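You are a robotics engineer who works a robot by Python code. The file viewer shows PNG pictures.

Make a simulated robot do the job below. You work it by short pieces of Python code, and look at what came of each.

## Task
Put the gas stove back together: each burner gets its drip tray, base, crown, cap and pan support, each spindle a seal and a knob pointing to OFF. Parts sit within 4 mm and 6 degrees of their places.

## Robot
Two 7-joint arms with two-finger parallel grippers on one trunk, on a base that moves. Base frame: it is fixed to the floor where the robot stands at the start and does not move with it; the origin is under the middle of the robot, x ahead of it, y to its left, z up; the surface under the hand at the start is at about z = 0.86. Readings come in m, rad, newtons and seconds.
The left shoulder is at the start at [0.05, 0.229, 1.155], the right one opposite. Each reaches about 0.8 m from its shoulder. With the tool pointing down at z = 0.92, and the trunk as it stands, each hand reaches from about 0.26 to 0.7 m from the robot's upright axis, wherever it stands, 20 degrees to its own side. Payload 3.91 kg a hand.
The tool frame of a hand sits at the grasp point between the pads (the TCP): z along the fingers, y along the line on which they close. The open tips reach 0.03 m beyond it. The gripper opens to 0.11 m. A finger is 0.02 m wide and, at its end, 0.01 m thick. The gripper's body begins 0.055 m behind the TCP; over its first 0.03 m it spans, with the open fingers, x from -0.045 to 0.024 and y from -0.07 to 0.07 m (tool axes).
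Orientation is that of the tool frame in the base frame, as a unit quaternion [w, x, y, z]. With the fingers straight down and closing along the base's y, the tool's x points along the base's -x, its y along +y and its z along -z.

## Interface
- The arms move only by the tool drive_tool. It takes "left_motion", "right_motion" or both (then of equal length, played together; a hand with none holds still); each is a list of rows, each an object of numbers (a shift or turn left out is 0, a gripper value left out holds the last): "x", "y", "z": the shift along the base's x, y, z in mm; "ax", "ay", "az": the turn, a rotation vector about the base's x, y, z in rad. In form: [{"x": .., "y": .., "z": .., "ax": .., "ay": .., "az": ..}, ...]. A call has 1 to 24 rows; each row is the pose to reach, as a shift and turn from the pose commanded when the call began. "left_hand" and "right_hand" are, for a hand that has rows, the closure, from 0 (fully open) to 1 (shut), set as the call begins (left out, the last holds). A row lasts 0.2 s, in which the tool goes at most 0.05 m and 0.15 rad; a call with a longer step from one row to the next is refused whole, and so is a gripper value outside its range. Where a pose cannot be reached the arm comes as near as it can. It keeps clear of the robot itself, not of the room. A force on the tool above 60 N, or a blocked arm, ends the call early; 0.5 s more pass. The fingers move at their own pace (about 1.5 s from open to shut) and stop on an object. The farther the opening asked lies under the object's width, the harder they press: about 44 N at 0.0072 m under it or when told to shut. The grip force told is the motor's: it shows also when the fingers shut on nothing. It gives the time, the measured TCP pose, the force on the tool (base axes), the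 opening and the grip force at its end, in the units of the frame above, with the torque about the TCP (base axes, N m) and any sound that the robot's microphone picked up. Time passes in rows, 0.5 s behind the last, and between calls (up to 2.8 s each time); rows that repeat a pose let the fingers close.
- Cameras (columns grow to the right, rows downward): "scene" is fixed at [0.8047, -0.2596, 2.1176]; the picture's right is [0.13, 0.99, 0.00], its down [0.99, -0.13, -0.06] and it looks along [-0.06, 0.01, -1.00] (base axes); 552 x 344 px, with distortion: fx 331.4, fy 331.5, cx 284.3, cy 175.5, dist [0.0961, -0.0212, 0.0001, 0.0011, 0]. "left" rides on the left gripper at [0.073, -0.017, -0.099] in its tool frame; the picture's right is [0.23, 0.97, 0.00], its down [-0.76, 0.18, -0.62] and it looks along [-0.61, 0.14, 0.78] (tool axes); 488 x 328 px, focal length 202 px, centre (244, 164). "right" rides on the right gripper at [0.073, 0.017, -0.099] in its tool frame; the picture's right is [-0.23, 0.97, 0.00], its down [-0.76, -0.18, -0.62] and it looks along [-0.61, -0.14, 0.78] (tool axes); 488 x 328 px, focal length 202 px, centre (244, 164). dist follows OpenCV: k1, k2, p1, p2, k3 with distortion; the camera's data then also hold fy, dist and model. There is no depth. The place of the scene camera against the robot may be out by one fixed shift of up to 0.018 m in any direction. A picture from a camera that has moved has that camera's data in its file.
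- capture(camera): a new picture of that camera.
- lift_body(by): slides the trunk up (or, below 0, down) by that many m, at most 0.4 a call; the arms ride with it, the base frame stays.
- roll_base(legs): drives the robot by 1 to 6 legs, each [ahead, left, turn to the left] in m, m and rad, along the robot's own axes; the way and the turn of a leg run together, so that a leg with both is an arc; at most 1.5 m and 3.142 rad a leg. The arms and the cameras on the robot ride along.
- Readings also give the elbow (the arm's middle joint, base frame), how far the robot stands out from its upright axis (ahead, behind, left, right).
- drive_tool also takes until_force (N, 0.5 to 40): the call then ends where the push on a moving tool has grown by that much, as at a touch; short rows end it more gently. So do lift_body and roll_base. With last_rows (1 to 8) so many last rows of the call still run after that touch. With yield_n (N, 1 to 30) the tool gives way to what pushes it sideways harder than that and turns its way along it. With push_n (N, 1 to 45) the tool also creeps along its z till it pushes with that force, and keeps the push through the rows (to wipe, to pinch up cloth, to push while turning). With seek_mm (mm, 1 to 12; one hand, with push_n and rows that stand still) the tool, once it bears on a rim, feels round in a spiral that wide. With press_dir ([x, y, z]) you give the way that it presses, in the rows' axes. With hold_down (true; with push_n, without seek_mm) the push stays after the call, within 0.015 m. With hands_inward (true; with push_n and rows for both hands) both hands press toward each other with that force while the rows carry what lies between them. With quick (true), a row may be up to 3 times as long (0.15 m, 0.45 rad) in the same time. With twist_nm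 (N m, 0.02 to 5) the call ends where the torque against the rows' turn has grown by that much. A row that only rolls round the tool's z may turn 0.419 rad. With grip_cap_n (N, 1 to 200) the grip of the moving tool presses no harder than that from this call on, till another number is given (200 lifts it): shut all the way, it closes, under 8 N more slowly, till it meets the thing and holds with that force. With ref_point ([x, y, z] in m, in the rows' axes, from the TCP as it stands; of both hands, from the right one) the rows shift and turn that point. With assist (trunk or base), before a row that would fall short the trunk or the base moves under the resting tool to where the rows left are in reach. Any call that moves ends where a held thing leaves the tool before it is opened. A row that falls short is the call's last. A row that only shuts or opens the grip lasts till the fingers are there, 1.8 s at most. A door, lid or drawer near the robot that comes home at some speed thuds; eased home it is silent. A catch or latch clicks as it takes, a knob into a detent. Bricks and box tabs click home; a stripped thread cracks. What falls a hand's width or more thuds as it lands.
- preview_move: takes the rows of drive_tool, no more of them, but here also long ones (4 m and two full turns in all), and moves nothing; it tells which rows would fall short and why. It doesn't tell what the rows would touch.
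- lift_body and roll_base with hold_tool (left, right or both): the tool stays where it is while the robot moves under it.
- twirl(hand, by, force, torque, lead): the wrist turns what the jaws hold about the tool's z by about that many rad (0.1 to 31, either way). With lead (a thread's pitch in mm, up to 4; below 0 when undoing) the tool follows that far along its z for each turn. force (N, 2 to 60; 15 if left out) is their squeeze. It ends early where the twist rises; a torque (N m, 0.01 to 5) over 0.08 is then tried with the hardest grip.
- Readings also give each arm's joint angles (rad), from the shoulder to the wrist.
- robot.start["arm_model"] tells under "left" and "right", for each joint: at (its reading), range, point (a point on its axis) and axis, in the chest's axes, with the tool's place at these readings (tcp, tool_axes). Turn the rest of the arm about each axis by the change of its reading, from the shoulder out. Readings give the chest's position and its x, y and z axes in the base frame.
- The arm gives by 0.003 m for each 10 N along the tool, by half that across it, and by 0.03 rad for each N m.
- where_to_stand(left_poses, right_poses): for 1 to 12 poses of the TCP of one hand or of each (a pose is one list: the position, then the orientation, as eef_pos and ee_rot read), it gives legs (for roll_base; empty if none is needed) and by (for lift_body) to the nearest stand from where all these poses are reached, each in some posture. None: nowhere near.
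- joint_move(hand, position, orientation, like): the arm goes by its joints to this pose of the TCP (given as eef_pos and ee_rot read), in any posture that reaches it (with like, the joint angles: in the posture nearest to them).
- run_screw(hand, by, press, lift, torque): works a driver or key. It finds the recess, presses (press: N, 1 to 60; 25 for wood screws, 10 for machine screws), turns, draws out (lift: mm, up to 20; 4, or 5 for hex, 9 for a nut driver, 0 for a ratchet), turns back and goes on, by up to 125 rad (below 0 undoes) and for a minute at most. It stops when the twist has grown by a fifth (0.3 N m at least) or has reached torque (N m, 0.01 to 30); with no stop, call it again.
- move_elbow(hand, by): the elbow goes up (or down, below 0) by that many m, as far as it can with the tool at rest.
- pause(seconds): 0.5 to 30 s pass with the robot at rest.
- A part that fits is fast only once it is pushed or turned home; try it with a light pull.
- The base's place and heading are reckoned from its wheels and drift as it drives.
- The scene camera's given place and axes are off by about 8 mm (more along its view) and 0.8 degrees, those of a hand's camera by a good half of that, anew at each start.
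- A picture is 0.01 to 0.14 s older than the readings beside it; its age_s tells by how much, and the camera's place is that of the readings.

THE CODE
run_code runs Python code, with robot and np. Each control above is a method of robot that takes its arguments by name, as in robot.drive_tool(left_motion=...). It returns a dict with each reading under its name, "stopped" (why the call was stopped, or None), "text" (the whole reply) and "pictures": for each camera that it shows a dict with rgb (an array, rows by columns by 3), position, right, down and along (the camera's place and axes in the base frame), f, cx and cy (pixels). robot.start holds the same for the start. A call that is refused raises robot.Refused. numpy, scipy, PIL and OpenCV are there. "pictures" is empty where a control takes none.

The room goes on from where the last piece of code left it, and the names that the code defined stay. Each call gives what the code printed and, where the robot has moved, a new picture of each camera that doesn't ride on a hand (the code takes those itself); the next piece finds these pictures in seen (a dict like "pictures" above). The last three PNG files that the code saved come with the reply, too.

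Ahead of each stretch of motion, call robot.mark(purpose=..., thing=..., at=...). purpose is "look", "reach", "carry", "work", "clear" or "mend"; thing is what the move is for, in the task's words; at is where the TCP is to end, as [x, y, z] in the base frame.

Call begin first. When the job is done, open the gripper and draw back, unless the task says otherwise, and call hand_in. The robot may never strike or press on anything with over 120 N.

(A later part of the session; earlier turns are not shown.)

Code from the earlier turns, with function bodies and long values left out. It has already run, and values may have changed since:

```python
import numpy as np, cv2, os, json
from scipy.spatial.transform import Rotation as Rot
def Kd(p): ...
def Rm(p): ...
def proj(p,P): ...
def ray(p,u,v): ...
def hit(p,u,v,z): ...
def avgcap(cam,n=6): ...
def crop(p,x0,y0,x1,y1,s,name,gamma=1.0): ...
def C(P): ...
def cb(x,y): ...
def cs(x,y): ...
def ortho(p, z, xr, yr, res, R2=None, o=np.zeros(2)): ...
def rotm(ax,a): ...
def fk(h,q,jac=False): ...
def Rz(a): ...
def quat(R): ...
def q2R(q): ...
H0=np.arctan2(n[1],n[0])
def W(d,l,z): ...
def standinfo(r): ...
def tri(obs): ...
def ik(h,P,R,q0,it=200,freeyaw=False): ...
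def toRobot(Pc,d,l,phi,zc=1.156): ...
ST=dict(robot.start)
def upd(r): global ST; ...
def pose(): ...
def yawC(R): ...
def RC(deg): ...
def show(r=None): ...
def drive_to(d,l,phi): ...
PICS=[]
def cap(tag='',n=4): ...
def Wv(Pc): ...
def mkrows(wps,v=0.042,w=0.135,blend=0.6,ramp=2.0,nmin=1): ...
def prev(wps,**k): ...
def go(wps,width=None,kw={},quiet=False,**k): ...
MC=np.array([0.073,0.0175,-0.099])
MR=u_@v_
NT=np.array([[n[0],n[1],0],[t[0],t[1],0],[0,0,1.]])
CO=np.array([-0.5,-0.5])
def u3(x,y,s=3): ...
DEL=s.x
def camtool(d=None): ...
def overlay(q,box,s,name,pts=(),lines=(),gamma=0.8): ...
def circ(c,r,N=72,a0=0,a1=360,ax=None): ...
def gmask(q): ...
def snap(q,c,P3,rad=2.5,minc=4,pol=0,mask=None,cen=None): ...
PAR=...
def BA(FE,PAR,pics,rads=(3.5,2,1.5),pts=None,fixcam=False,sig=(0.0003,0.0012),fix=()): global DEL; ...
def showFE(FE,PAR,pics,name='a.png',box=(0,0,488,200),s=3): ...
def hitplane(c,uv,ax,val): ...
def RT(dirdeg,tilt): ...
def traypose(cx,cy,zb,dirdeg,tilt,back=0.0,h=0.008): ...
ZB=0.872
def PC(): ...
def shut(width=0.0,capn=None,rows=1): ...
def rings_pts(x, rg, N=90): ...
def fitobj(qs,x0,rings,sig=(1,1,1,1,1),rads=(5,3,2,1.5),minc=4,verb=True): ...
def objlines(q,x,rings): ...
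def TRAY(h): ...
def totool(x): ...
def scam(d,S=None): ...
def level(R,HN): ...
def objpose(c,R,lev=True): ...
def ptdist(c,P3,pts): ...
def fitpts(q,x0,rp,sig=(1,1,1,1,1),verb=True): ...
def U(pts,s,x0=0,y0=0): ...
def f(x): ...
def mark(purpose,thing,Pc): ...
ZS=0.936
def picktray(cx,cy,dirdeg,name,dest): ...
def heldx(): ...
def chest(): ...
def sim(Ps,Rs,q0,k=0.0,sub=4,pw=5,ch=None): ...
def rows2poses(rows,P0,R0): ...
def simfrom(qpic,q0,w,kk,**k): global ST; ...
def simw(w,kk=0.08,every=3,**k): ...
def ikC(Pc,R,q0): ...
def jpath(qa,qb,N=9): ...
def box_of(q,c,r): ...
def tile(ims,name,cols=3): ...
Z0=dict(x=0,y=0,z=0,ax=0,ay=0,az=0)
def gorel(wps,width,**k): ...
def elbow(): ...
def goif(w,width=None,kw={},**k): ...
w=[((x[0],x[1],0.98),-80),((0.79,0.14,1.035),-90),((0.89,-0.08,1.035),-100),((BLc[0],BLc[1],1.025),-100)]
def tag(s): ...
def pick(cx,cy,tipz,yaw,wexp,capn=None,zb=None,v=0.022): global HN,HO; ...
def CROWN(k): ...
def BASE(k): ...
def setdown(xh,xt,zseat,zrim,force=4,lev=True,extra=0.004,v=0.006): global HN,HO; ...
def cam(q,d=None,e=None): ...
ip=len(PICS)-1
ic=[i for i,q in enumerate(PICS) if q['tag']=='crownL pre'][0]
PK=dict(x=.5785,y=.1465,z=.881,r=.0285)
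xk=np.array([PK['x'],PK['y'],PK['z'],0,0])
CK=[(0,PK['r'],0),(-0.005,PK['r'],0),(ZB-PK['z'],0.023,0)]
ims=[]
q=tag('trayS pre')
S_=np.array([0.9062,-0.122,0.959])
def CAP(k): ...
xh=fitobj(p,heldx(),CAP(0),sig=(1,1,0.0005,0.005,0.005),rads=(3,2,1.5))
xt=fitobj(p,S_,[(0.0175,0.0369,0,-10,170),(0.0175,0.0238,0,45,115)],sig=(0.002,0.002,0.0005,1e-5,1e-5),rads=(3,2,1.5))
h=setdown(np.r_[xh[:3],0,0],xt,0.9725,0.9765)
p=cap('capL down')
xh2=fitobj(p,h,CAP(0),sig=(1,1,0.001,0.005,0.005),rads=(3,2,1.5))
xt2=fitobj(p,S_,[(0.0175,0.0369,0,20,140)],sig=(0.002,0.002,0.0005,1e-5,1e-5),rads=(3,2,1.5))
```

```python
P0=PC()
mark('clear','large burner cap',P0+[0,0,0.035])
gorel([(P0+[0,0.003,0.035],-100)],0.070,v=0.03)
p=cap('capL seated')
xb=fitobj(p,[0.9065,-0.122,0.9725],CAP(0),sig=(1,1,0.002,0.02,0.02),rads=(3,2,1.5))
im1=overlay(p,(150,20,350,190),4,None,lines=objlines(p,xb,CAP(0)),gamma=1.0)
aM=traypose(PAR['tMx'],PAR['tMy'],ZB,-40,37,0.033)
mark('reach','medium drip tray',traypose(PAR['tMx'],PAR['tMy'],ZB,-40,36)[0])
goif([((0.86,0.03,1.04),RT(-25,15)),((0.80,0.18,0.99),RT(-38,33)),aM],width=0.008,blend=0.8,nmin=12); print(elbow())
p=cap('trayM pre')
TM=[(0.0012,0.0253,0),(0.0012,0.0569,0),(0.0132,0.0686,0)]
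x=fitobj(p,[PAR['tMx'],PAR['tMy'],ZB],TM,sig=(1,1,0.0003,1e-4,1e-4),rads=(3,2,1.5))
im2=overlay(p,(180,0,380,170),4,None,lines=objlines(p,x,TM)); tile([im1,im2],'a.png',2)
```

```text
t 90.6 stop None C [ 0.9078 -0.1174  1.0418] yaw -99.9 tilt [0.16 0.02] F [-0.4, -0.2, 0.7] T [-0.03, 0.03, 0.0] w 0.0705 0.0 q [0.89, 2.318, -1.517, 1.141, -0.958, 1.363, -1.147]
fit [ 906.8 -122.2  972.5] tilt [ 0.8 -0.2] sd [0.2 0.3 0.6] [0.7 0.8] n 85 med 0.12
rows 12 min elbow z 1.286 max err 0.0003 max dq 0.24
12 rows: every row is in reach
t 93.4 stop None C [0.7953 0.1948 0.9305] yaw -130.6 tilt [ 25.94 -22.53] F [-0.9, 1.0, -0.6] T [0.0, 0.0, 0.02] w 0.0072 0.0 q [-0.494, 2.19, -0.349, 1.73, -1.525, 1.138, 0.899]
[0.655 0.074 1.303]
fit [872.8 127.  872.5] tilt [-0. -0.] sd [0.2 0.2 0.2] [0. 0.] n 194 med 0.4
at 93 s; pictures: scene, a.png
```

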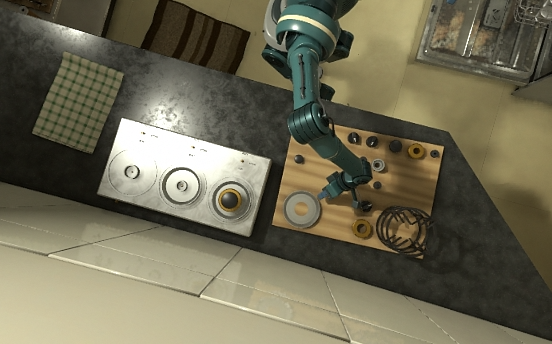

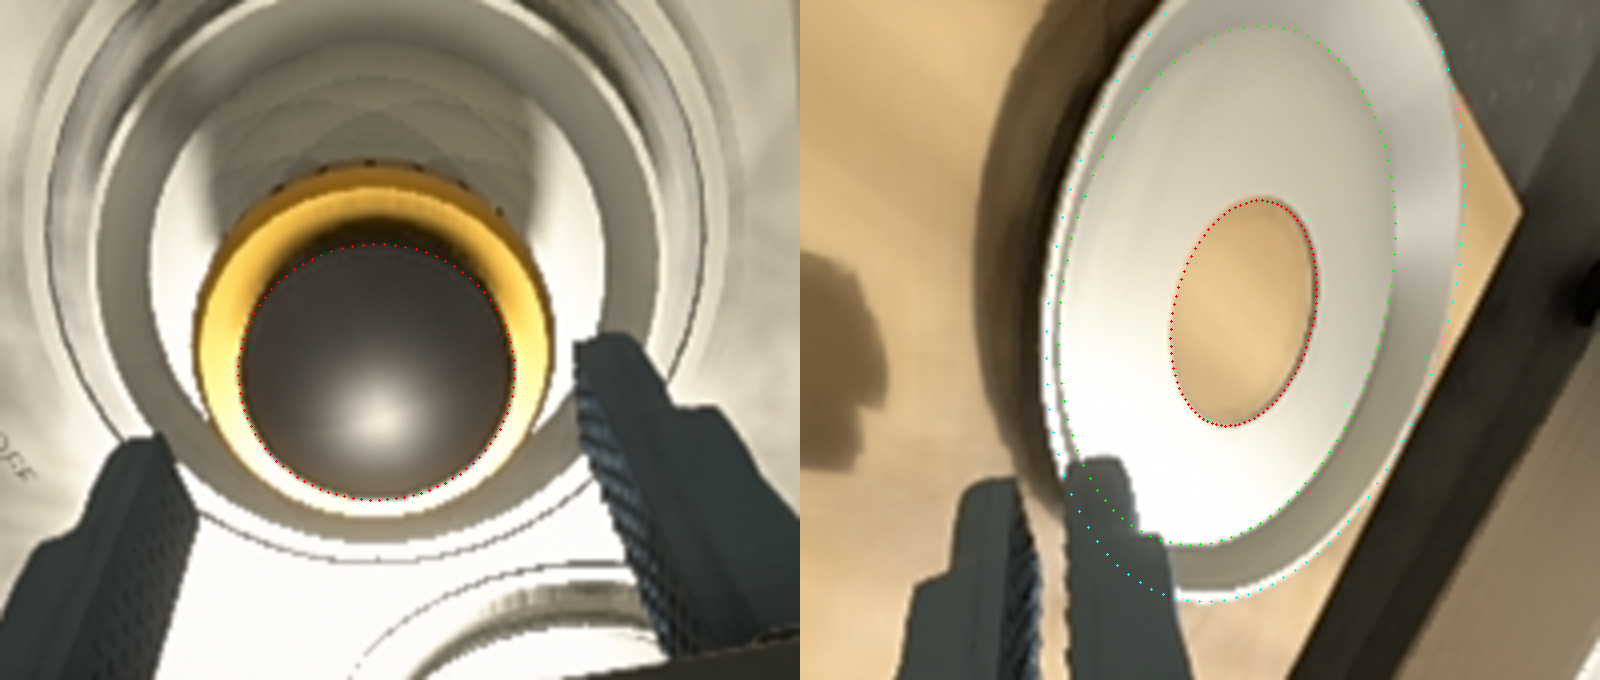

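```python
H00=H0
FRS=[dict(th=0.0,off=np.zeros(3))]
for q in PICS: q['fr']=0
def frame(i):
    fr=FRS[i]; return Rz(-(H00-fr['th'])),fr['off']
def setframe():
    global NT,OFF,H0
    NT,OFF=frame(len(FRS)-1); H0=H00-FRS[-1]['th']
setframe()
def C(P): return NT@np.asarray(P,float)+OFF
def W(d,l,z): return NT.T@(np.array([d,l,z],float)-OFF)
def cam(q,d=None,e=None):
    d=DEL if d is None else d
    pos0,R0=q['nom']; N_,O_=frame(q.get('fr',len(FRS)-1))
    R1=MR@q['R'].T; pos1=q['P']+q['R']@MC
    pos=(pos0+pos1)/2; R=Rot.from_matrix([R0,R1]).mean().as_matrix()
    Rt=R.T@MR
    pos=pos+Rt@d[:3]; R=Rot.from_rotvec(d[3:]).as_matrix()@R
    if e is None: e=q.get('e')
    if e is not None:
        pos=pos+e[:3]; R=R@Rot.from_rotvec(e[3:]).as_matrix().T
    R=R@N_.T
    return dict(position=N_@pos+O_,right=R[0],down=R[1],along=R[2],f=q['f'],cx=q['cx']+CO[0],cy=q['cy']+CO[1],rgb=q['rgb'])
cap0=cap
def cap(tag='',n=4):
    q=cap0(tag,n); q['fr']=len(FRS)-1; return q
def drive(l,d=0.16,phi=85):
    r=drive_to(d,l,phi); FRS.append(dict(th=FRS[-1]['th'],off=FRS[-1]['off'].copy())); setframe(); show(); return r
def reloc(seen,true,dth=0.0):
    """shift (and turn about the seen point) the present frame so that seen -> true"""
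    fr=FRS[-1]; seen=np.r_[seen[:2],0]; true=np.r_[true[:2],0]
    fr['off']=Rz(dth)@(fr['off']-seen)+true; fr['th']+=dth; setframe(); print('frame',np.degrees(fr['th']).round(2),(fr['off']*1e3).round(1))
picktray(0.8729,0.1278,-40,'medium drip tray',(0.86,-0.41,0.965))
HO=np.array([0.0,0.0387,0.0795]); HN=np.array([0,0.69,-0.723])
goif([objpose((0.872,0.128,0.93),RT(-40,43)),objpose((0.875,0.11,1.005),RT(-42,44))],v=0.03)
drive(-0.11)
w=[objpose((0.89,-0.2,1.015),RT(-55,44)),objpose((0.902,-0.45,1.0),RT(-65,44)),objpose((0.902,-0.483,0.964),RT(-65,44))]
o=simw(w+[objpose((0.902,-0.483,0.935),RT(-65,44))]); prev(w+[objpose((0.902,-0.483,0.935),RT(-65,44))])
```

```text
t 95.6 stop stopped in row 6 (right hand): the force on the tool changed by as much as was asked; the commanded pose now lies on the row's line, as far along as the tool got C [0.8083 0.1814 0.9081] yaw -130.0 tilt [ 25.98 -21.6 ] F [-0.2, 0.5, 0.8] T [-0.02, 0.02, -0.01] w 0.0072 0.1 q [-0.51, 2.142, -0.387, 1.709, -1.58, 1.077, 0.901]
t 96.1 stop None C [0.8079 0.1831 0.9083] yaw -130.0 tilt [ 26.03 -21.68] F [0.0, 0.1, 3.5] T [-0.03, 0.0, -0.02] w 0.0 34.0 q [-0.513, 2.143, -0.382, 1.709, -1.578, 1.082, 0.901]
Traceback (most recent call last):
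  File "code61", line 34, in <module>
    picktray(0.8729,0.1278,-40,'medium drip tray',(0.86,-0.41,0.965))
    ~~~~~~~~^^^^^^^^^^^^^^^^^^^^^^^^^^^^^^^^^^^^^^^^^^^^^^^^^^^^^^^^^
  File "code35", line 6, in picktray
    assert ST['right_gripper_force']>35 and 0.002<ST['right_gripper_width']<0.006
           ^^^^^^^^^^^^^^^^^^^^^^^^^^^^^^^^^^^^^^^^^^^^^^^^^^^^^^^^^^^^^^^^^^^^^^
AssertionError
at 96 s; pictures: scene
```

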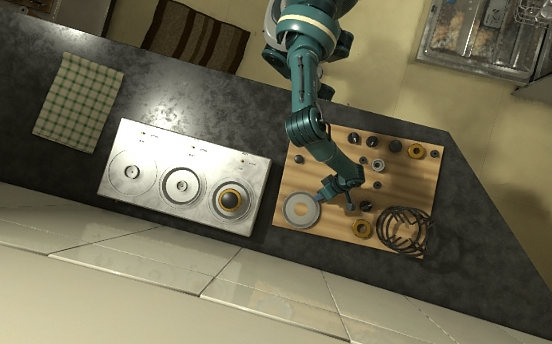

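```python
p=cap('trayM miss')
x=fitobj(p,[0.8729,0.1278,ZB],TM,sig=(1,1,0.002,0.05,0.05),rads=(5,3,2,1.5))
overlay(p,(190,0,380,190),6,'a.png',lines=objlines(p,x,TM))
overlay(p,(215,95,285,165),14,'b.png',gamma=1.2)
x=fitobj(tag('trayM pre'),[0.8729,0.1278,ZB],TM,sig=(1,1,0.0003,1e-4,1e-4),rads=(3,2,1.5))
P,R=pose(); print(PC(), PC()+0.03*(NT@R[:,2]))
```

```text
fit [875.4 126.7 872.4] tilt [-0.4  0.2] sd [0.2 0.3 0.3] [0.2 0.2] n 208 med 0.27
fit [872.8 127.  872.5] tilt [-0. -0.] sd [0.2 0.2 0.2] [0. 0.] n 194 med 0.39
[0.80788288 0.18305316 0.9083    ] [0.82151238 0.171702   0.88410521]
at 96 s; pictures: a.png, b.png
```

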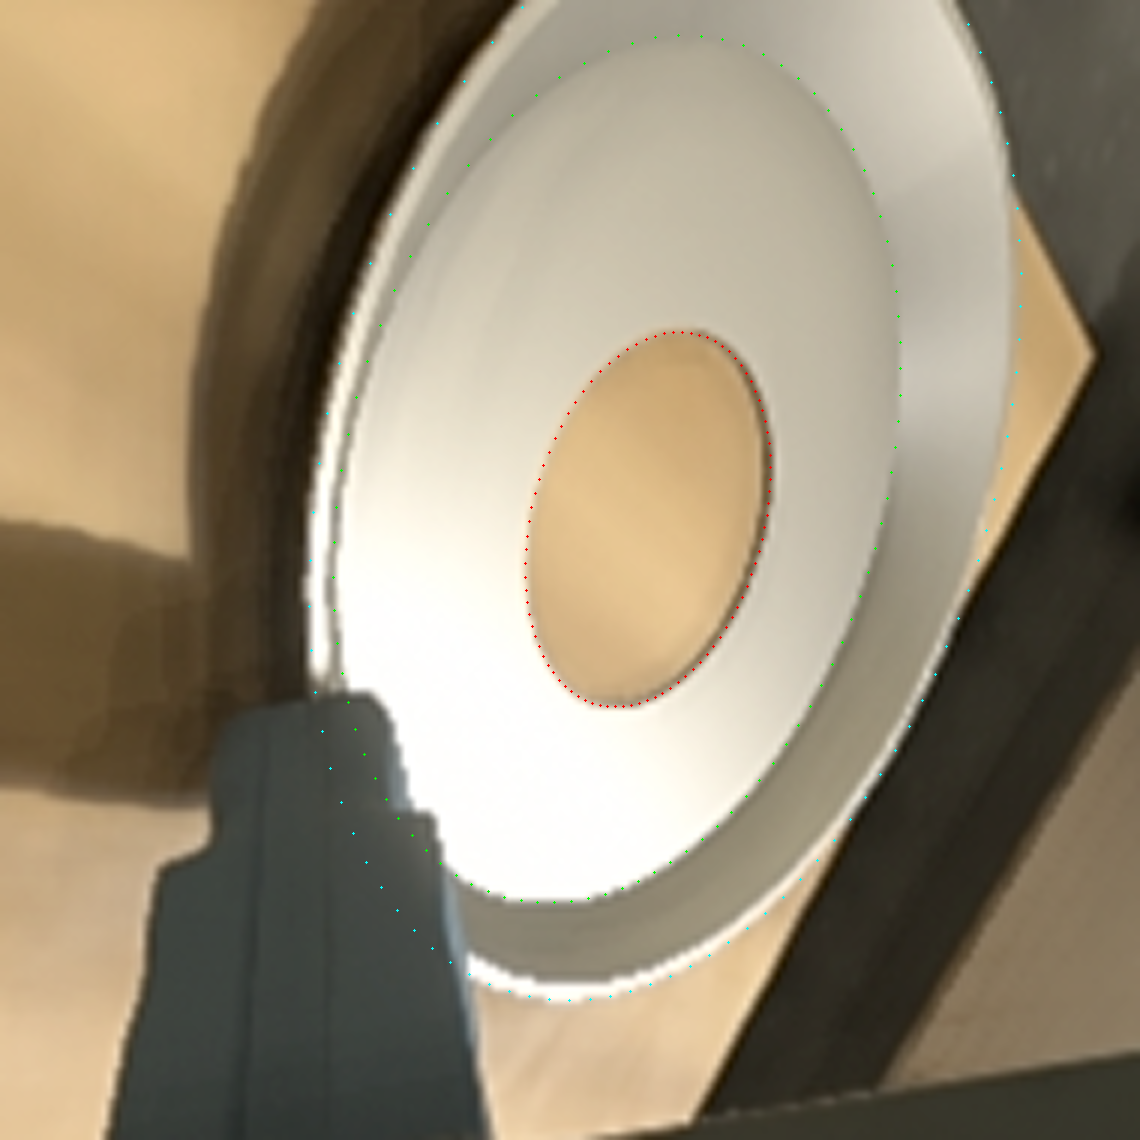

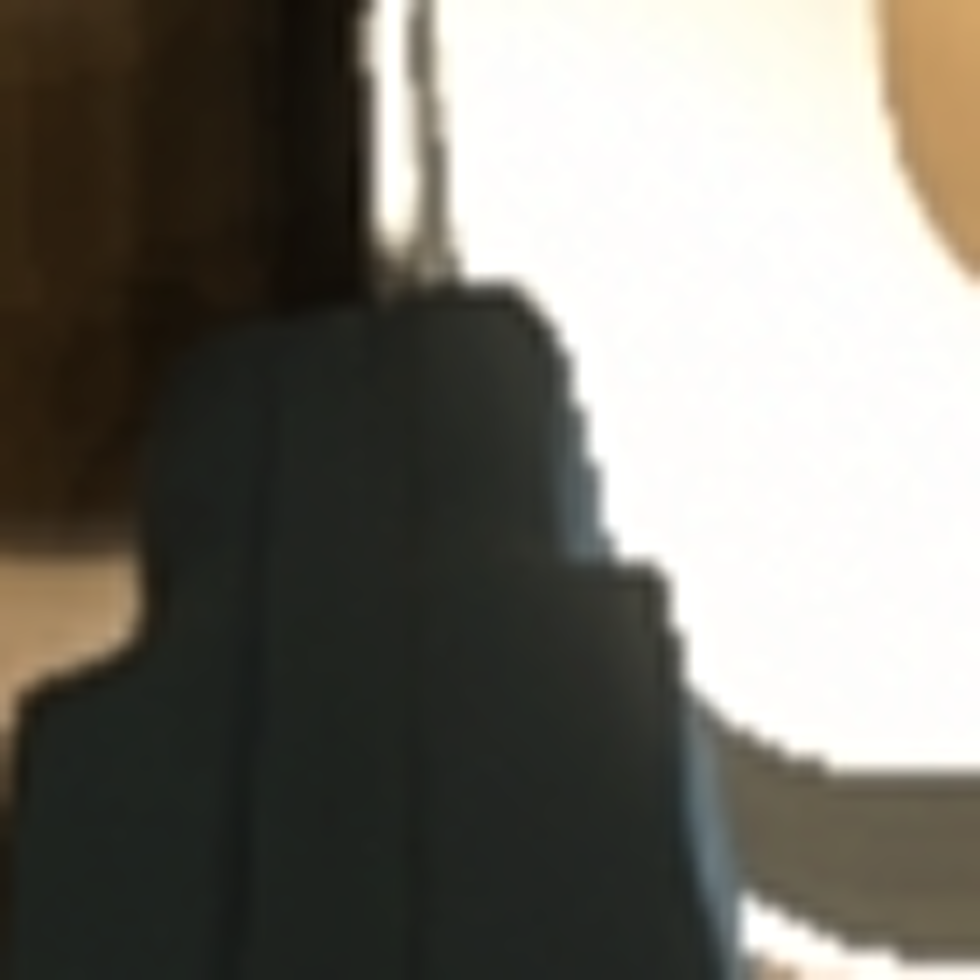

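```python
mark('mend','medium drip tray',traypose(0.8754,0.1267,ZB,-40,36)[0])
b0=traypose(0.8754-0.0004,0.1267+0.0003,ZB,-40,36,0.013,h=0.0072)
go([b0],v=0.01)
p=cap('trayM pre2'); x=fitobj(p,[0.8754,0.1267,ZB],TM,sig=(1,1,0.0005,1e-4,1e-4),rads=(3,2,1.5))
b=traypose(x[0]-0.0003,x[1]+0.0003,ZB,-40,36,0.0,h=0.0068)
rows=[Z0]+mkrows([b],v=0.005)
upd(robot.drive_tool(right_motion=rows,right_hand=1-0.0095/0.11,until_force=2.0)); show()
p=cap('trayM at'); overlay(p,(215,95,285,165),12,'b.png',gamma=1.2); print(PC()+0.03*(NT@pose()[1][:,2]))
```

```text
t 96.8 stop None C [0.807  0.1826 0.9133] yaw -130.1 tilt [ 25.67 -21.36] F [0.1, -0.2, -1.0] T [-0.01, 0.0, -0.02] w 0.0 33.1 q [-0.482, 2.147, -0.4, 1.712, -1.562, 1.082, 0.881]
fit [875.3 126.5 872.2] tilt [-0. -0.] sd [0.1 0.2 0.2] [0. 0.] n 207 med 0.27
t 98.8 stop stopped in row 6 (right hand): the force on the tool changed by as much as was asked; the commanded pose now lies on the row's line, as far along as the tool got C [0.8136 0.1796 0.9049] yaw -129.4 tilt [ 25.89 -21.49] F [0.4, -0.4, 0.1] T [0.01, -0.01, -0.01] w 0.01 0.1 q [-0.506, 2.131, -0.396, 1.698, -1.583, 1.07, 0.878]
[0.82711798 0.16831728 0.88061884]
at 99 s; pictures: scene, b.png
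```

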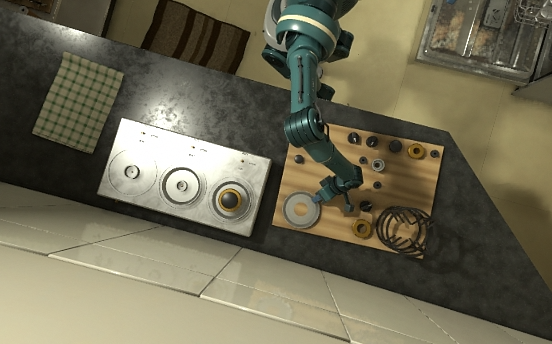

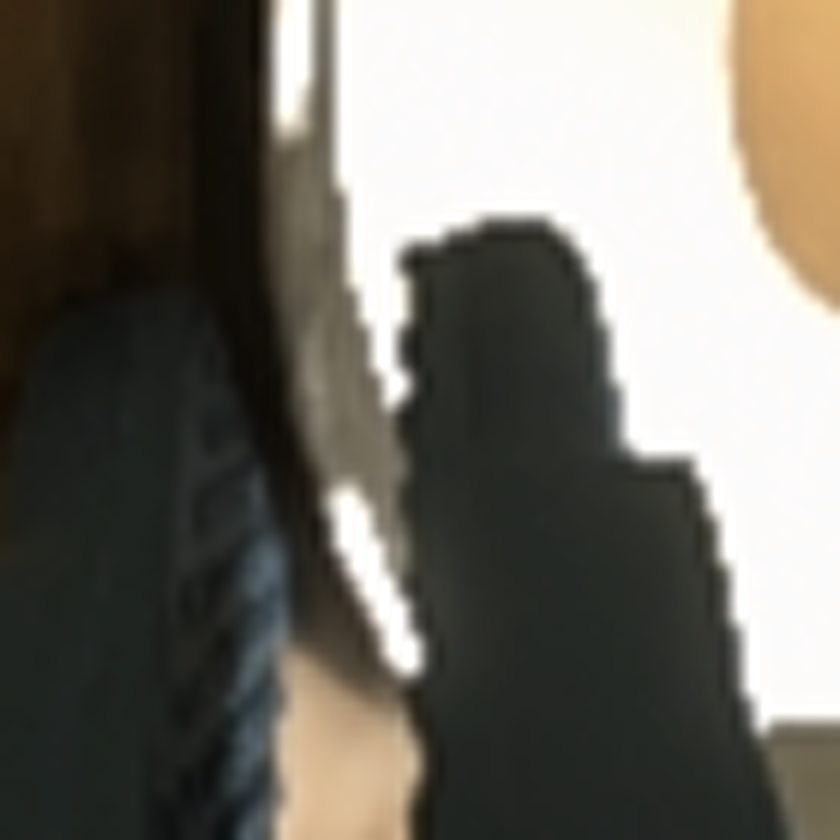

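```python
shut(0.0)
assert ST['right_gripper_force']>35 and 0.002<ST['right_gripper_width']<0.006
mark('carry','medium drip tray',(0.87,-0.41,0.965))
HO=np.array([0.0,0.0387,0.0790]); HN=np.array([0,0.69,-0.723])
goif([objpose((0.875,0.127,0.93),RT(-40,43)),objpose((0.877,0.11,1.01),RT(-42,44))],v=0.03)
drive(-0.11)
w=[objpose((0.89,-0.2,1.015),RT(-55,44)),objpose((0.902,-0.45,1.0),RT(-65,44)),objpose((0.902,-0.483,0.966),RT(-65,44))]
o=simw(w+[objpose((0.902,-0.483,0.935),RT(-65,44))]); prev(w+[objpose((0.902,-0.483,0.935),RT(-65,44))])
p=cap('after drive'); overlay(p,(0,0,488,240),3,'a.png',lines=objlines(p,heldx(),TM)+objlines(p,np.array([0.9065,-0.122,0.959,0,0]),CROWN(0)));
```

```text
t 99.3 stop None C [0.814  0.1796 0.9059] yaw -129.6 tilt [ 26.2  -21.65] F [-0.6, -1.3, 2.1] T [-0.12, -0.22, -0.14] w 0.0039 44.0 q [-0.51, 2.135, -0.394, 1.7, -1.585, 1.073, 0.887]
rows 7 min elbow z 1.291 max err 0.0001 max dq 0.08
7 rows: every row is in reach
t 101.2 stop None C [0.815  0.1658 1.038 ] yaw -132.0 tilt [ 28.95 -26.24] F [0.6, 0.1, -0.5] T [0.04, 0.05, 0.0] w 0.0037 43.7 q [-0.173, 2.316, -0.518, 1.773, -1.48, 1.316, 0.742]
base [ 0.1635 -0.1095] 85.32 None
t 102.7 stop None C [0.8146 0.0917 1.0385] yaw -131.5 tilt [ 29.17 -26.26] F [-0.3, 0.4, -0.9] T [0.06, 0.02, -0.04] w 0.0037 43.9 q [-0.173, 2.318, -0.518, 1.773, -1.48, 1.319, 0.74]
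[[-0.14  2.32 -0.55  1.79 -1.49  1.32  0.74  0.63 -0.05  1.36  0.  ]
 [ 0.13  2.41 -0.96  1.92 -1.53  1.2   0.73  0.61 -0.12  1.38  0.  ]
 [ 0.31  2.5  -1.35  1.92 -1.58  1.04  0.63  0.59 -0.16  1.39  0.  ]
 [ 0.45  2.53 -1.7   1.8  -1.62  0.86  0.49  0.58 -0.2   1.38  0.  ]
 [ 0.63  2.47 -2.02  1.55 -1.61  0.7   0.34  0.59 -0.24  1.34  0.  ]
 [ 0.69  2.38 -2.13  1.51 -1.66  0.63  0.42  0.61 -0.24  1.32  0.  ]]
rows 15 min elbow z 1.316 max err 0.0002 max dq 0.15
15 rows: every row is in reach
at 103 s; pictures: scene, a.png
```

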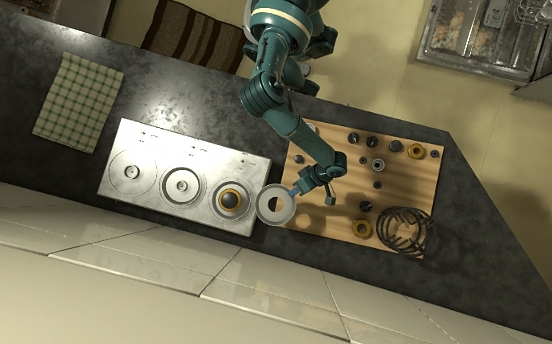

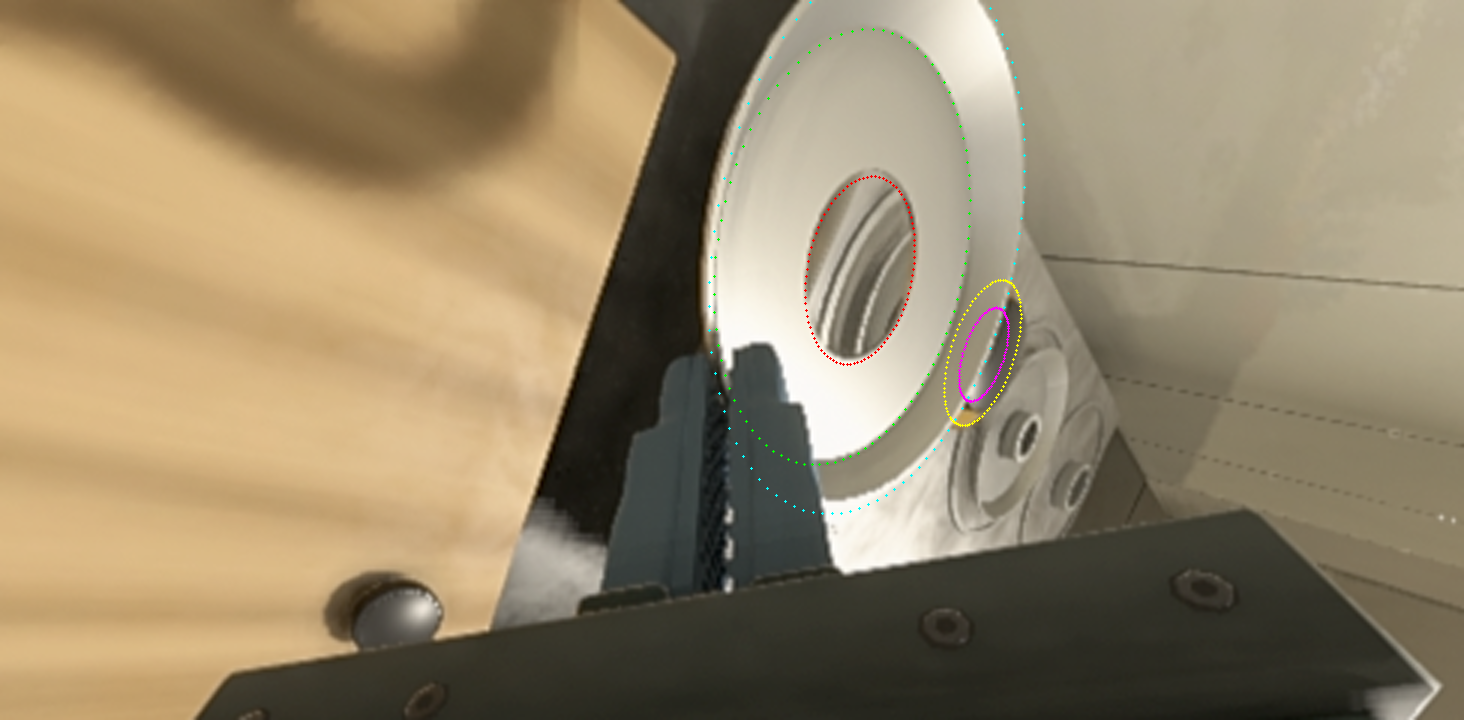

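```python
w=[objpose((0.91,-0.13,1.015),RT(-66,44)),objpose((0.905,-0.32,1.005),RT(-72,44)),objpose((0.902,-0.46,0.995),RT(-72,44)),objpose((0.902,-0.483,0.966),RT(-72,44))]
o=simw(w); print(o[:,1].max())
if o[:,1].max()<2.5:
    goif(w,blend=0.5); print(elbow())
    p=cap('trayM hover')
    xT=fitobj(p,heldx(),TM); print(heldx().round(4))
    NM=[(0.016,0.0244,0),(0.016,0.020,0),(0.002,0.085,0),(0.002,0.078,0)]
    overlay(p,(160,0,380,180),7,'a.png',lines=objlines(p,xT,TM)+objlines(p,np.array([0.902,-0.483,ZS,0,0]),NM),gamma=1.2)
    overlay(p,(0,0,488,240),3,'b.png',gamma=1.2,lines=objlines(p,np.array([0.9035,-0.3025,ZS,0,0]),[(0.016,0.0185,0),(0.016,0.014,0),(0.0132,0.0686,0),(0.002,0.085,0)]))
```

```text
[[-0.16  2.31 -0.54  1.77 -1.48  1.33  0.74  0.63 -0.05  1.36  0.  ]
 [ 0.02  2.3  -0.86  1.66 -1.4   1.32  0.71  0.63 -0.09  1.35  0.  ]
 [ 0.19  2.35 -1.24  1.65 -1.38  1.19  0.64  0.62 -0.13  1.36  0.  ]
 [ 0.35  2.4  -1.6   1.62 -1.41  1.    0.51  0.61 -0.17  1.36  0.  ]
 [ 0.53  2.41 -1.94  1.49 -1.43  0.8   0.33  0.6  -0.21  1.34  0.  ]
 [ 0.61  2.37 -2.06  1.43 -1.44  0.73  0.32  0.61 -0.23  1.32  0.  ]]
rows 15 min elbow z 1.325 max err 0.0001 max dq 0.13
2.4203361482528734
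rows 15 min elbow z 1.325 max err 0.0001 max dq 0.13
15 rows: every row is in reach
t 106.0 stop None C [ 0.8787 -0.4085  0.9961] yaw -162.0 tilt [ 12.23 -37.67] F [0.2, -0.4, -1.0] T [0.06, 0.0, 0.0] w 0.0037 43.6 q [0.602, 2.354, -2.073, 1.407, -1.417, 0.717, 0.3]
[ 0.613 -0.222  1.322]
fit [ 905.3 -487.6  965.8] tilt [-0.7  1. ] sd [0.1 0.4 0.3] [0.2 0.2] n 201 med 0.23
[ 0.9042 -0.487   0.9658 -0.001  -0.0008]
at 106 s; pictures: scene, a.png, b.png
```

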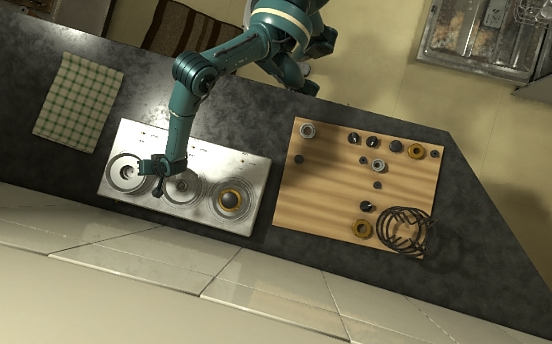

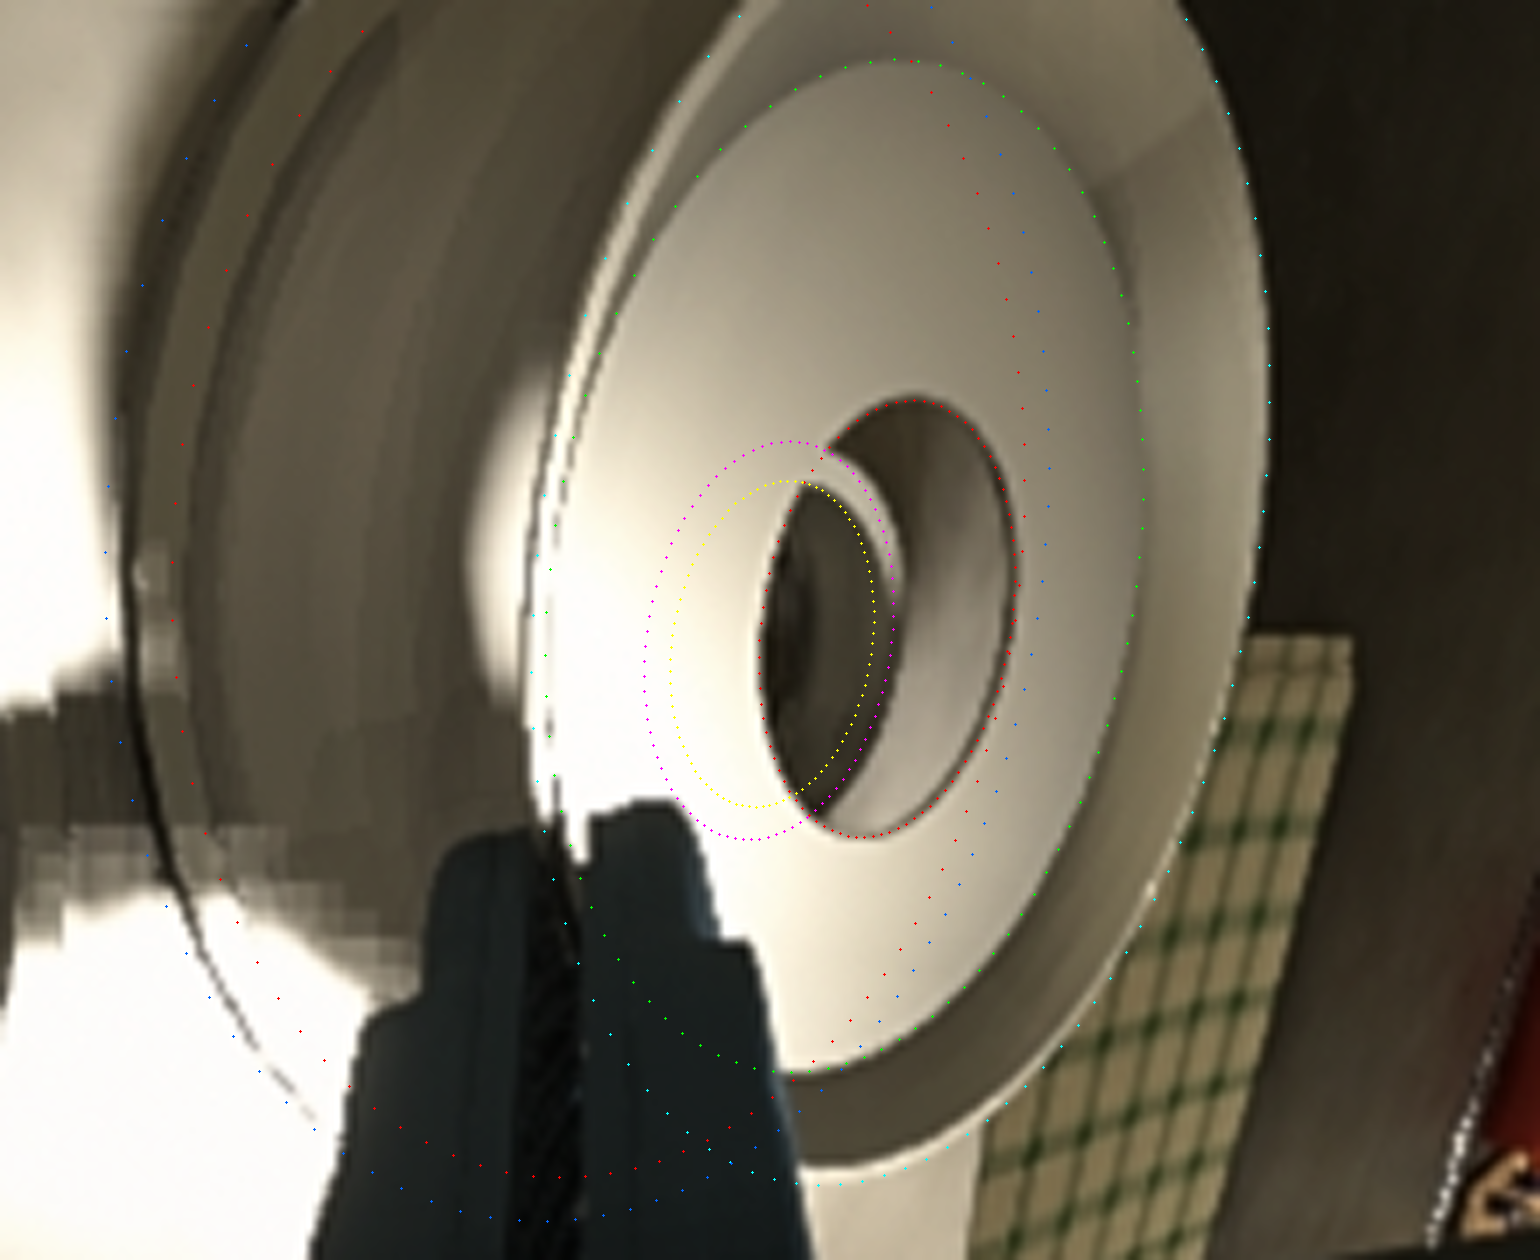

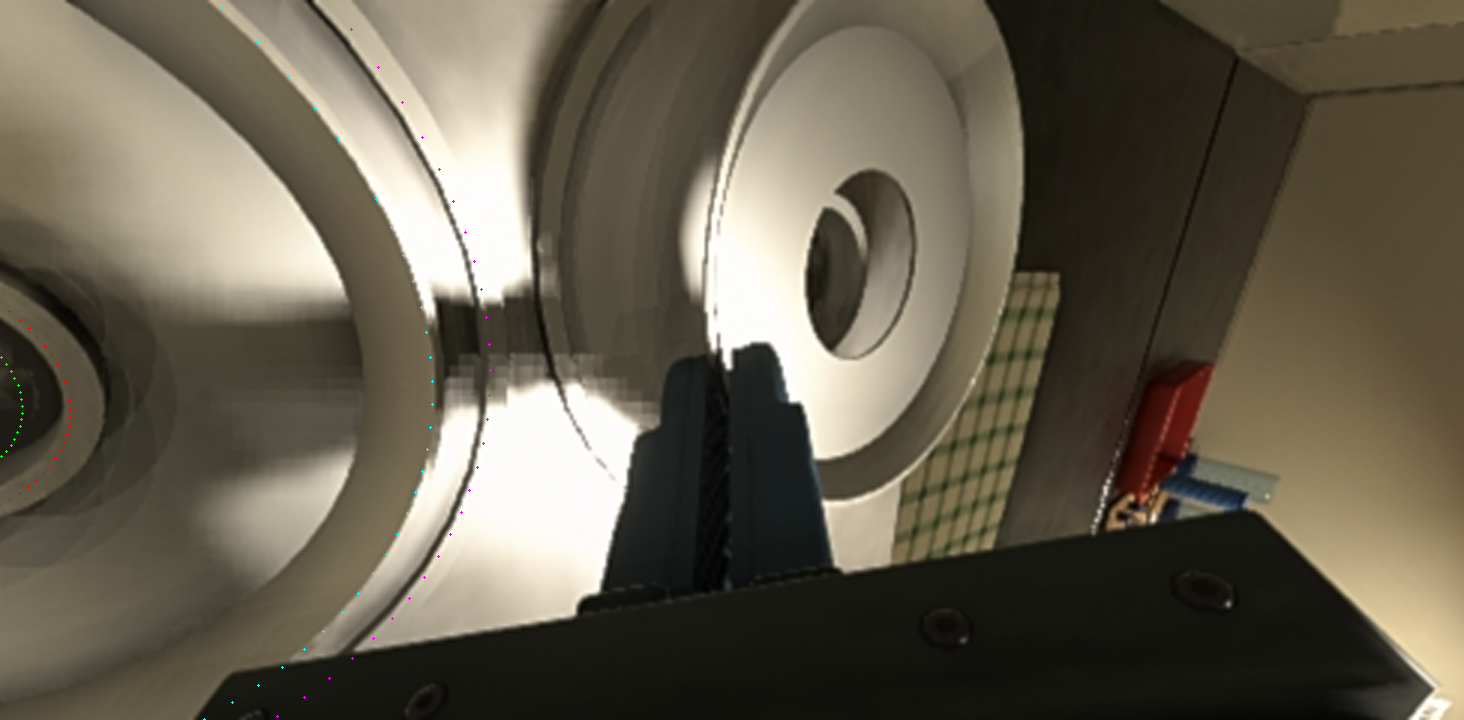

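```python
xo=fitpts(p,[0.902,-0.485,ZS],[((0.016,0.0244,0),U([(832,447),(870,478),(897,535),(905,600),(893,690),(862,770),(825,818)],7,160)),((0.016,0.020,0),U([(806,484),(850,510),(878,565)],7,160))],sig=(1,1,1e-5,1e-5,1e-5))
xs_=fitpts(p,[0.9035,-0.305,ZS],[((0.016,0.0184,0),U([(10,285),(70,335),(103,400),(85,470),(20,510)],3)),((0.016,0.014,0),U([(8,320),(45,355),(62,405),(45,452),(10,472)],3))],sig=(1,1,1e-5,1e-5,1e-5))
xs2=fitobj(p,xs_,[(0.0012,0.0569,0),(0.0132,0.0686,0)],sig=(1,1,0.003,1e-5,1e-5),rads=(5,3,2))
# ring ridge: same reading as in the small tray's hover picture
q=tag('trayS hover')
for qq,c0 in [(q,[0.903,-0.3025,ZS]),(p,xo[:3]),(tag('trayL hover'),[0.9063,-0.1215,ZS])]:
    fitobj(qq,c0,[(0.0025,0.0845,-1,70,230)],sig=(1,1,1e-5,1e-5,1e-5),rads=(4,3,2))
```

```text
fit [ 901.5 -485.9  936. ] tilt [0. 0.] res [-0.5 -0.3 -0.2  0.1  0.2 -0.1 -0.6 -0.1  0.5  0.3]
fit [ 902.9 -306.3  936. ] tilt [-0.  0.] res [-0.   1.2  1.1 -1.2 -0.7 -1.2 -0.7  0.2 -0.4  1.2]
fit [ 902.9 -305.   935.5] tilt [-0.  0.] sd [0.2 0.2 0.5] [0. 0.] n 42 med 0.1
fit [ 903.7 -303.3  936. ] tilt [0. 0.] sd [0.4 0.2 0. ] [0. 0.] n 39 med 0.14
fit [ 901.  -485.4  936. ] tilt [-0. -0.] sd [0.6 0.2 0. ] [0. 0.] n 30 med 0.14
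fit [ 905.9 -121.1  936. ] tilt [ 0. -0.] sd [0.4 0.1 0. ] [0. 0.] n 43 med 0.12
at 106 s; pictures: none, as the robot has not moved
```

```python
HO,HN=totool(xT); Rcur=pose()[1]
go([objpose((0.9014,-0.4858,0.960),Rcur),objpose((0.9014,-0.4858,0.933),Rcur)],kw=dict(until_force=1.8),v=0.006,blend=0.3)
p=cap('trayM down'); print(heldx().round(4))
NM=[(0.016,0.0244,-1),(0.016,0.020,1)]
xl=fitobj(p,[.9014,-.4858,ZS],NM,sig=(1,1,0.0005,1e-5,1e-5),rads=(2.5,1.5))
overlay(p,(200,0,380,180),6,'a.png',lines=objlines(p,heldx(),TM)+objlines(p,xl,NM),gamma=1.3)
```

```text
t 107.8 stop stopped in row 6 (right hand): the force on the tool changed by as much as was asked; the commanded pose now lies on the row's line, as far along as the tool got C [ 0.8723 -0.4052  0.9809] yaw -161.9 tilt [ 13.2  -37.28] F [1.0, 0.0, -0.8] T [0.01, 0.03, 0.04] w 0.0037 44.5 q [0.611, 2.344, -2.094, 1.447, -1.478, 0.681, 0.394]
[ 0.8997 -0.484   0.9505 -0.0046 -0.0036]
fit [ 901.1 -484.3  935.9] tilt [ 0. -0.] sd [0.1 0.4 0.3] [0. 0.] n 180 med 0.25
at 108 s; pictures: scene, a.png
```

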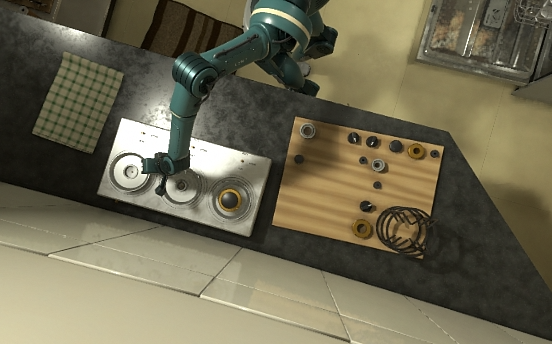

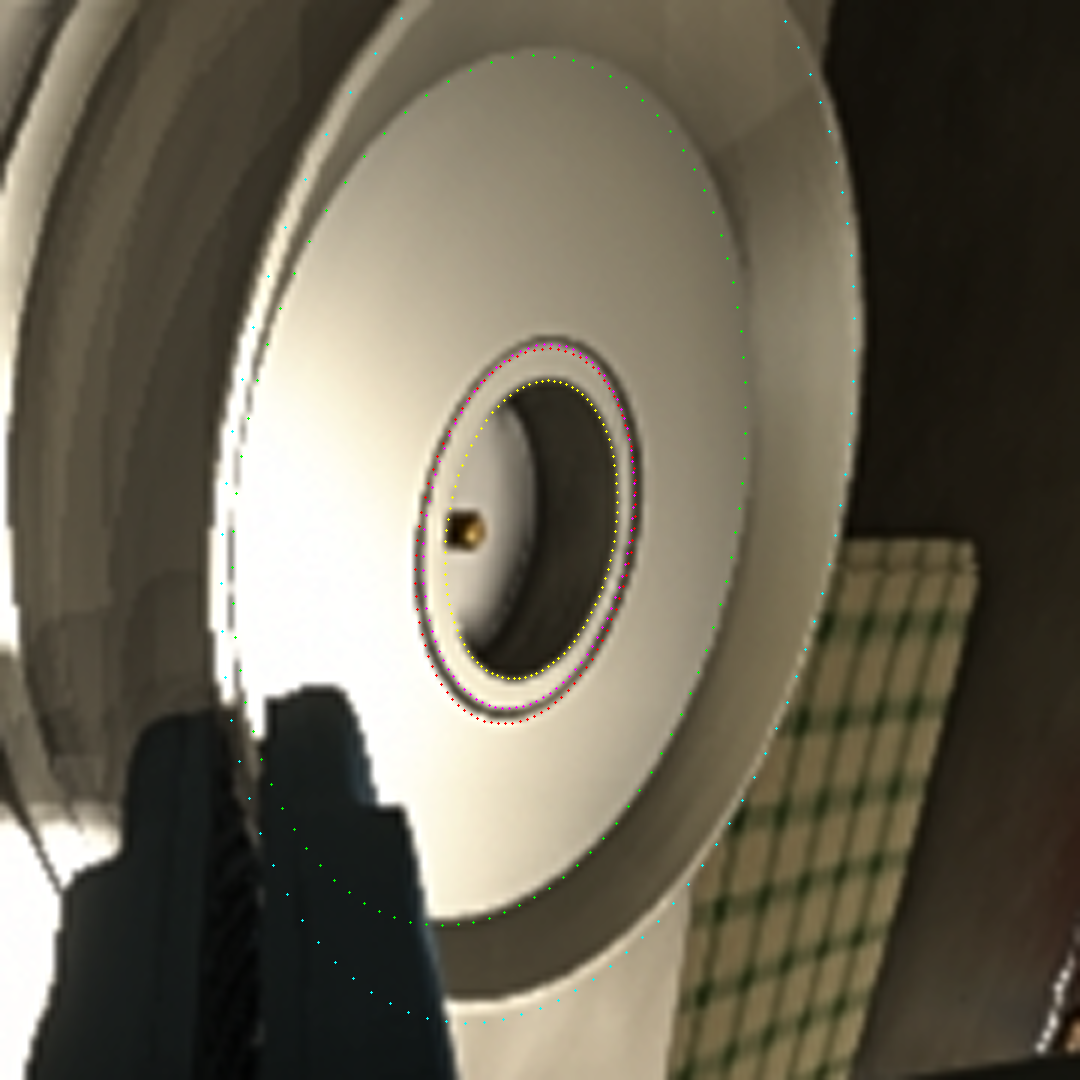

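```python
xT2=fitobj(p,heldx(),[(0.0012,0.0258,1),(0.0012,0.0569,0),(0.0132,0.0686,0)],sig=(1,1,1,1,1),rads=(2,1.5))
xa=fitobj(p,[.9011,-.4843,0.951],[(0.0012,0.0258,1)],sig=(1,1,1e-5,1e-5,1e-5),rads=(1.5,1.0))
xb=fitobj(p,[.9011,-.4843,0.936],[(0.016,0.020,1)],sig=(1,1,1e-5,1e-5,1e-5),rads=(1.5,1.0))
print(xb[:2]-xa[:2])
overlay(p,(262,50,315,126),14,'a.png',gamma=1.5)
```

```text
fit [ 900.8 -484.6  950.5] tilt [-1.2 -0.4] sd [0.1 0.4 0.3] [0.2 0.2] n 205 med 0.21
fit [ 900.9 -483.7  951. ] tilt [-0.  0.] sd [0.1 0.2 0. ] [0. 0.] n 90 med 0.29
fit [ 901.3 -484.   936. ] tilt [-0.  0.] sd [0.1 0.1 0. ] [0. 0.] n 88 med 0.24
[ 0.0004309 -0.0003835]
at 108 s; pictures: a.png
```

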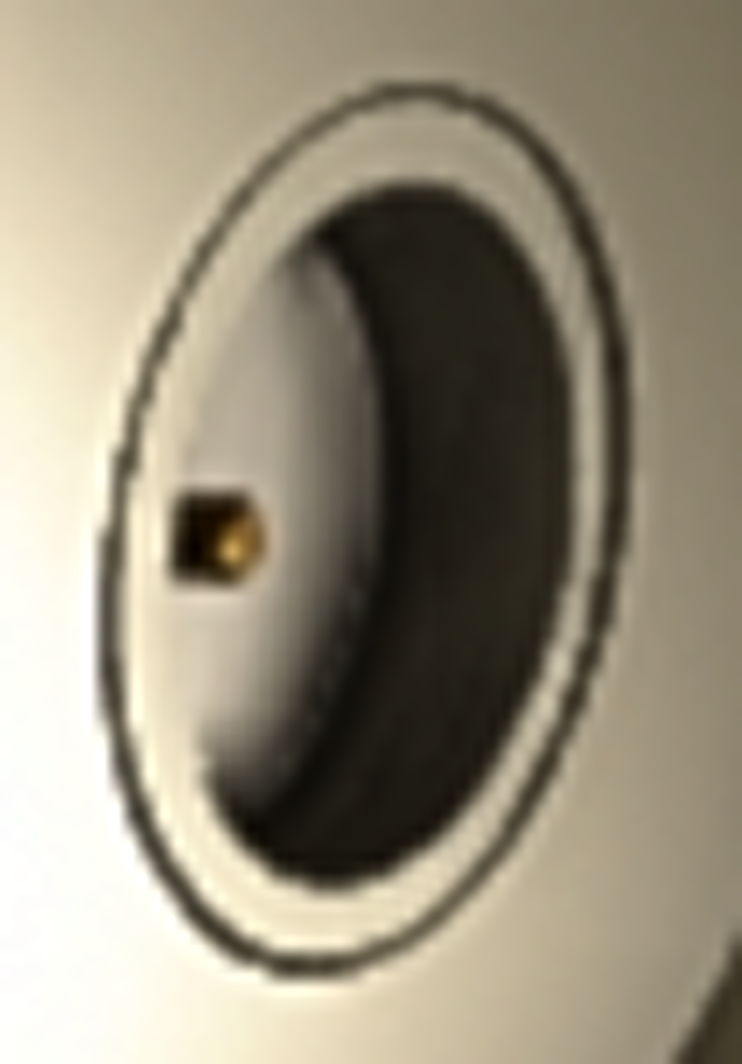

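```python
P0=PC()
go([(P0+[0.0002,-0.0001,-0.018],pose()[1])],kw=dict(until_force=2.5),v=0.005)
p=cap('trayM down2'); print(heldx().round(4))
overlay(p,(200,0,380,180),5,'a.png',gamma=1.3);
```

```text
t 109.1 stop stopped in row 4 (right hand): the force on the tool changed by as much as was asked; the commanded pose now lies on the row's line, as far along as the tool got C [ 0.8728 -0.4051  0.9758] yaw -162.0 tilt [ 12.94 -37.21] F [-0.2, -1.2, 0.6] T [-0.1, 0.04, 0.02] w 0.004 43.9 q [0.614, 2.337, -2.101, 1.445, -1.475, 0.674, 0.398]
[ 0.9    -0.4839  0.9451 -0.0023  0.0012]
at 109 s; pictures: scene, a.png
```

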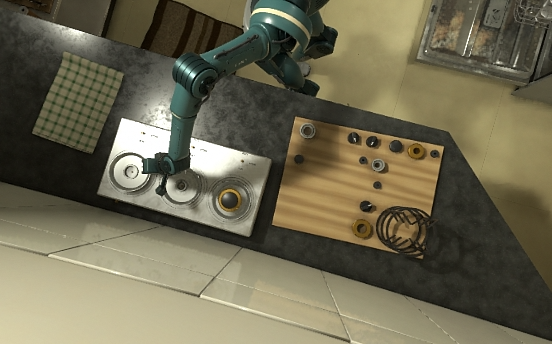

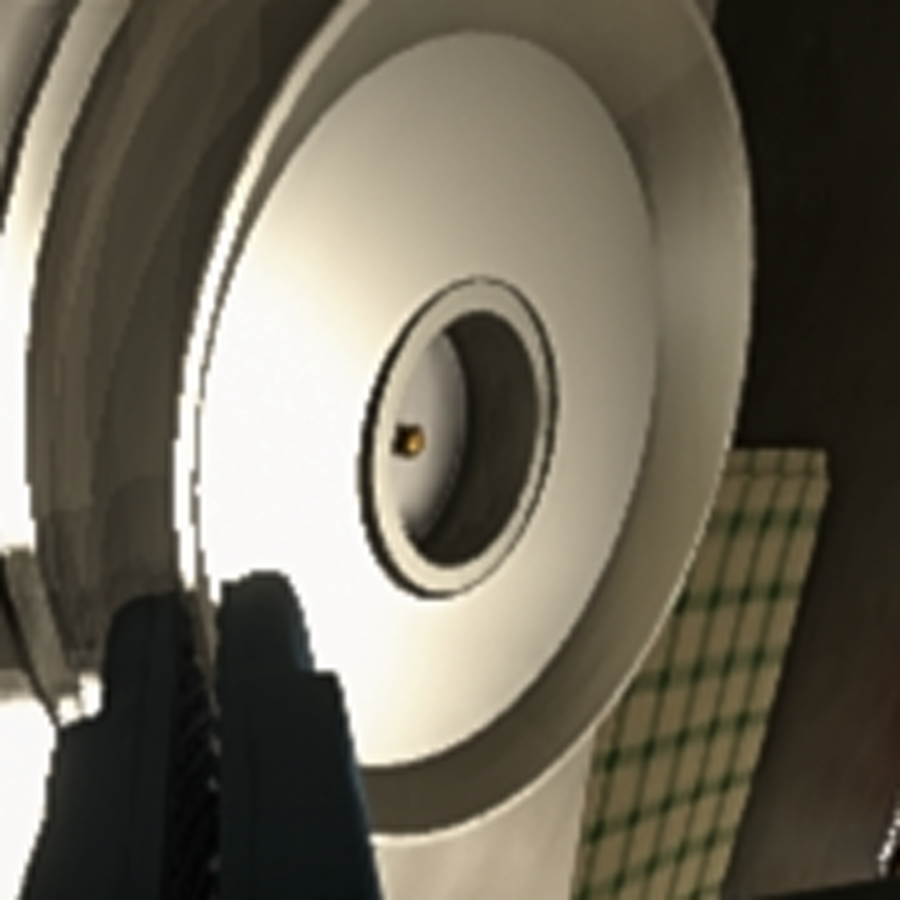

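```python
xT3=fitobj(p,[0.901,-0.4845,0.949,-0.06,0],[(0.0012,0.0258,1),(0.0012,0.0569,0),(0.0132,0.0686,0)],sig=(1,1,1,1,1),rads=(5,3,2,1.5))
xb=fitobj(p,[.9011,-.4843,0.936],[(0.016,0.020,1)],sig=(1,1,1e-5,1e-5,1e-5),rads=(2,1.5,1.0))
im1=overlay(p,(262,50,322,126),12,None,gamma=1.5); im2=overlay(p,(220,0,360,180),5,None,lines=objlines(p,xT3,TM)); tile([im1,im2],'a.png',2)
r=upd(robot.pause(seconds=1.0)); print(C(np.array(r['right_mean force']))-OFF,NT@np.array(r['right_torque']))
```

```text
fit [ 901.5 -484.4  949.4] tilt [-3.3 -1.4] sd [0.1 0.4 0.3] [0.2 0.2] n 199 med 0.12
fit [ 902.3 -483.5  936. ] tilt [-0.  0.] sd [0.1 0.2 0. ] [0. 0.] n 90 med 0.24
[-0.04449782 -0.38693661  0.58      ] [-0.09614496 -0.02925998 -0.01      ]
at 110 s; pictures: scene, a.png
```

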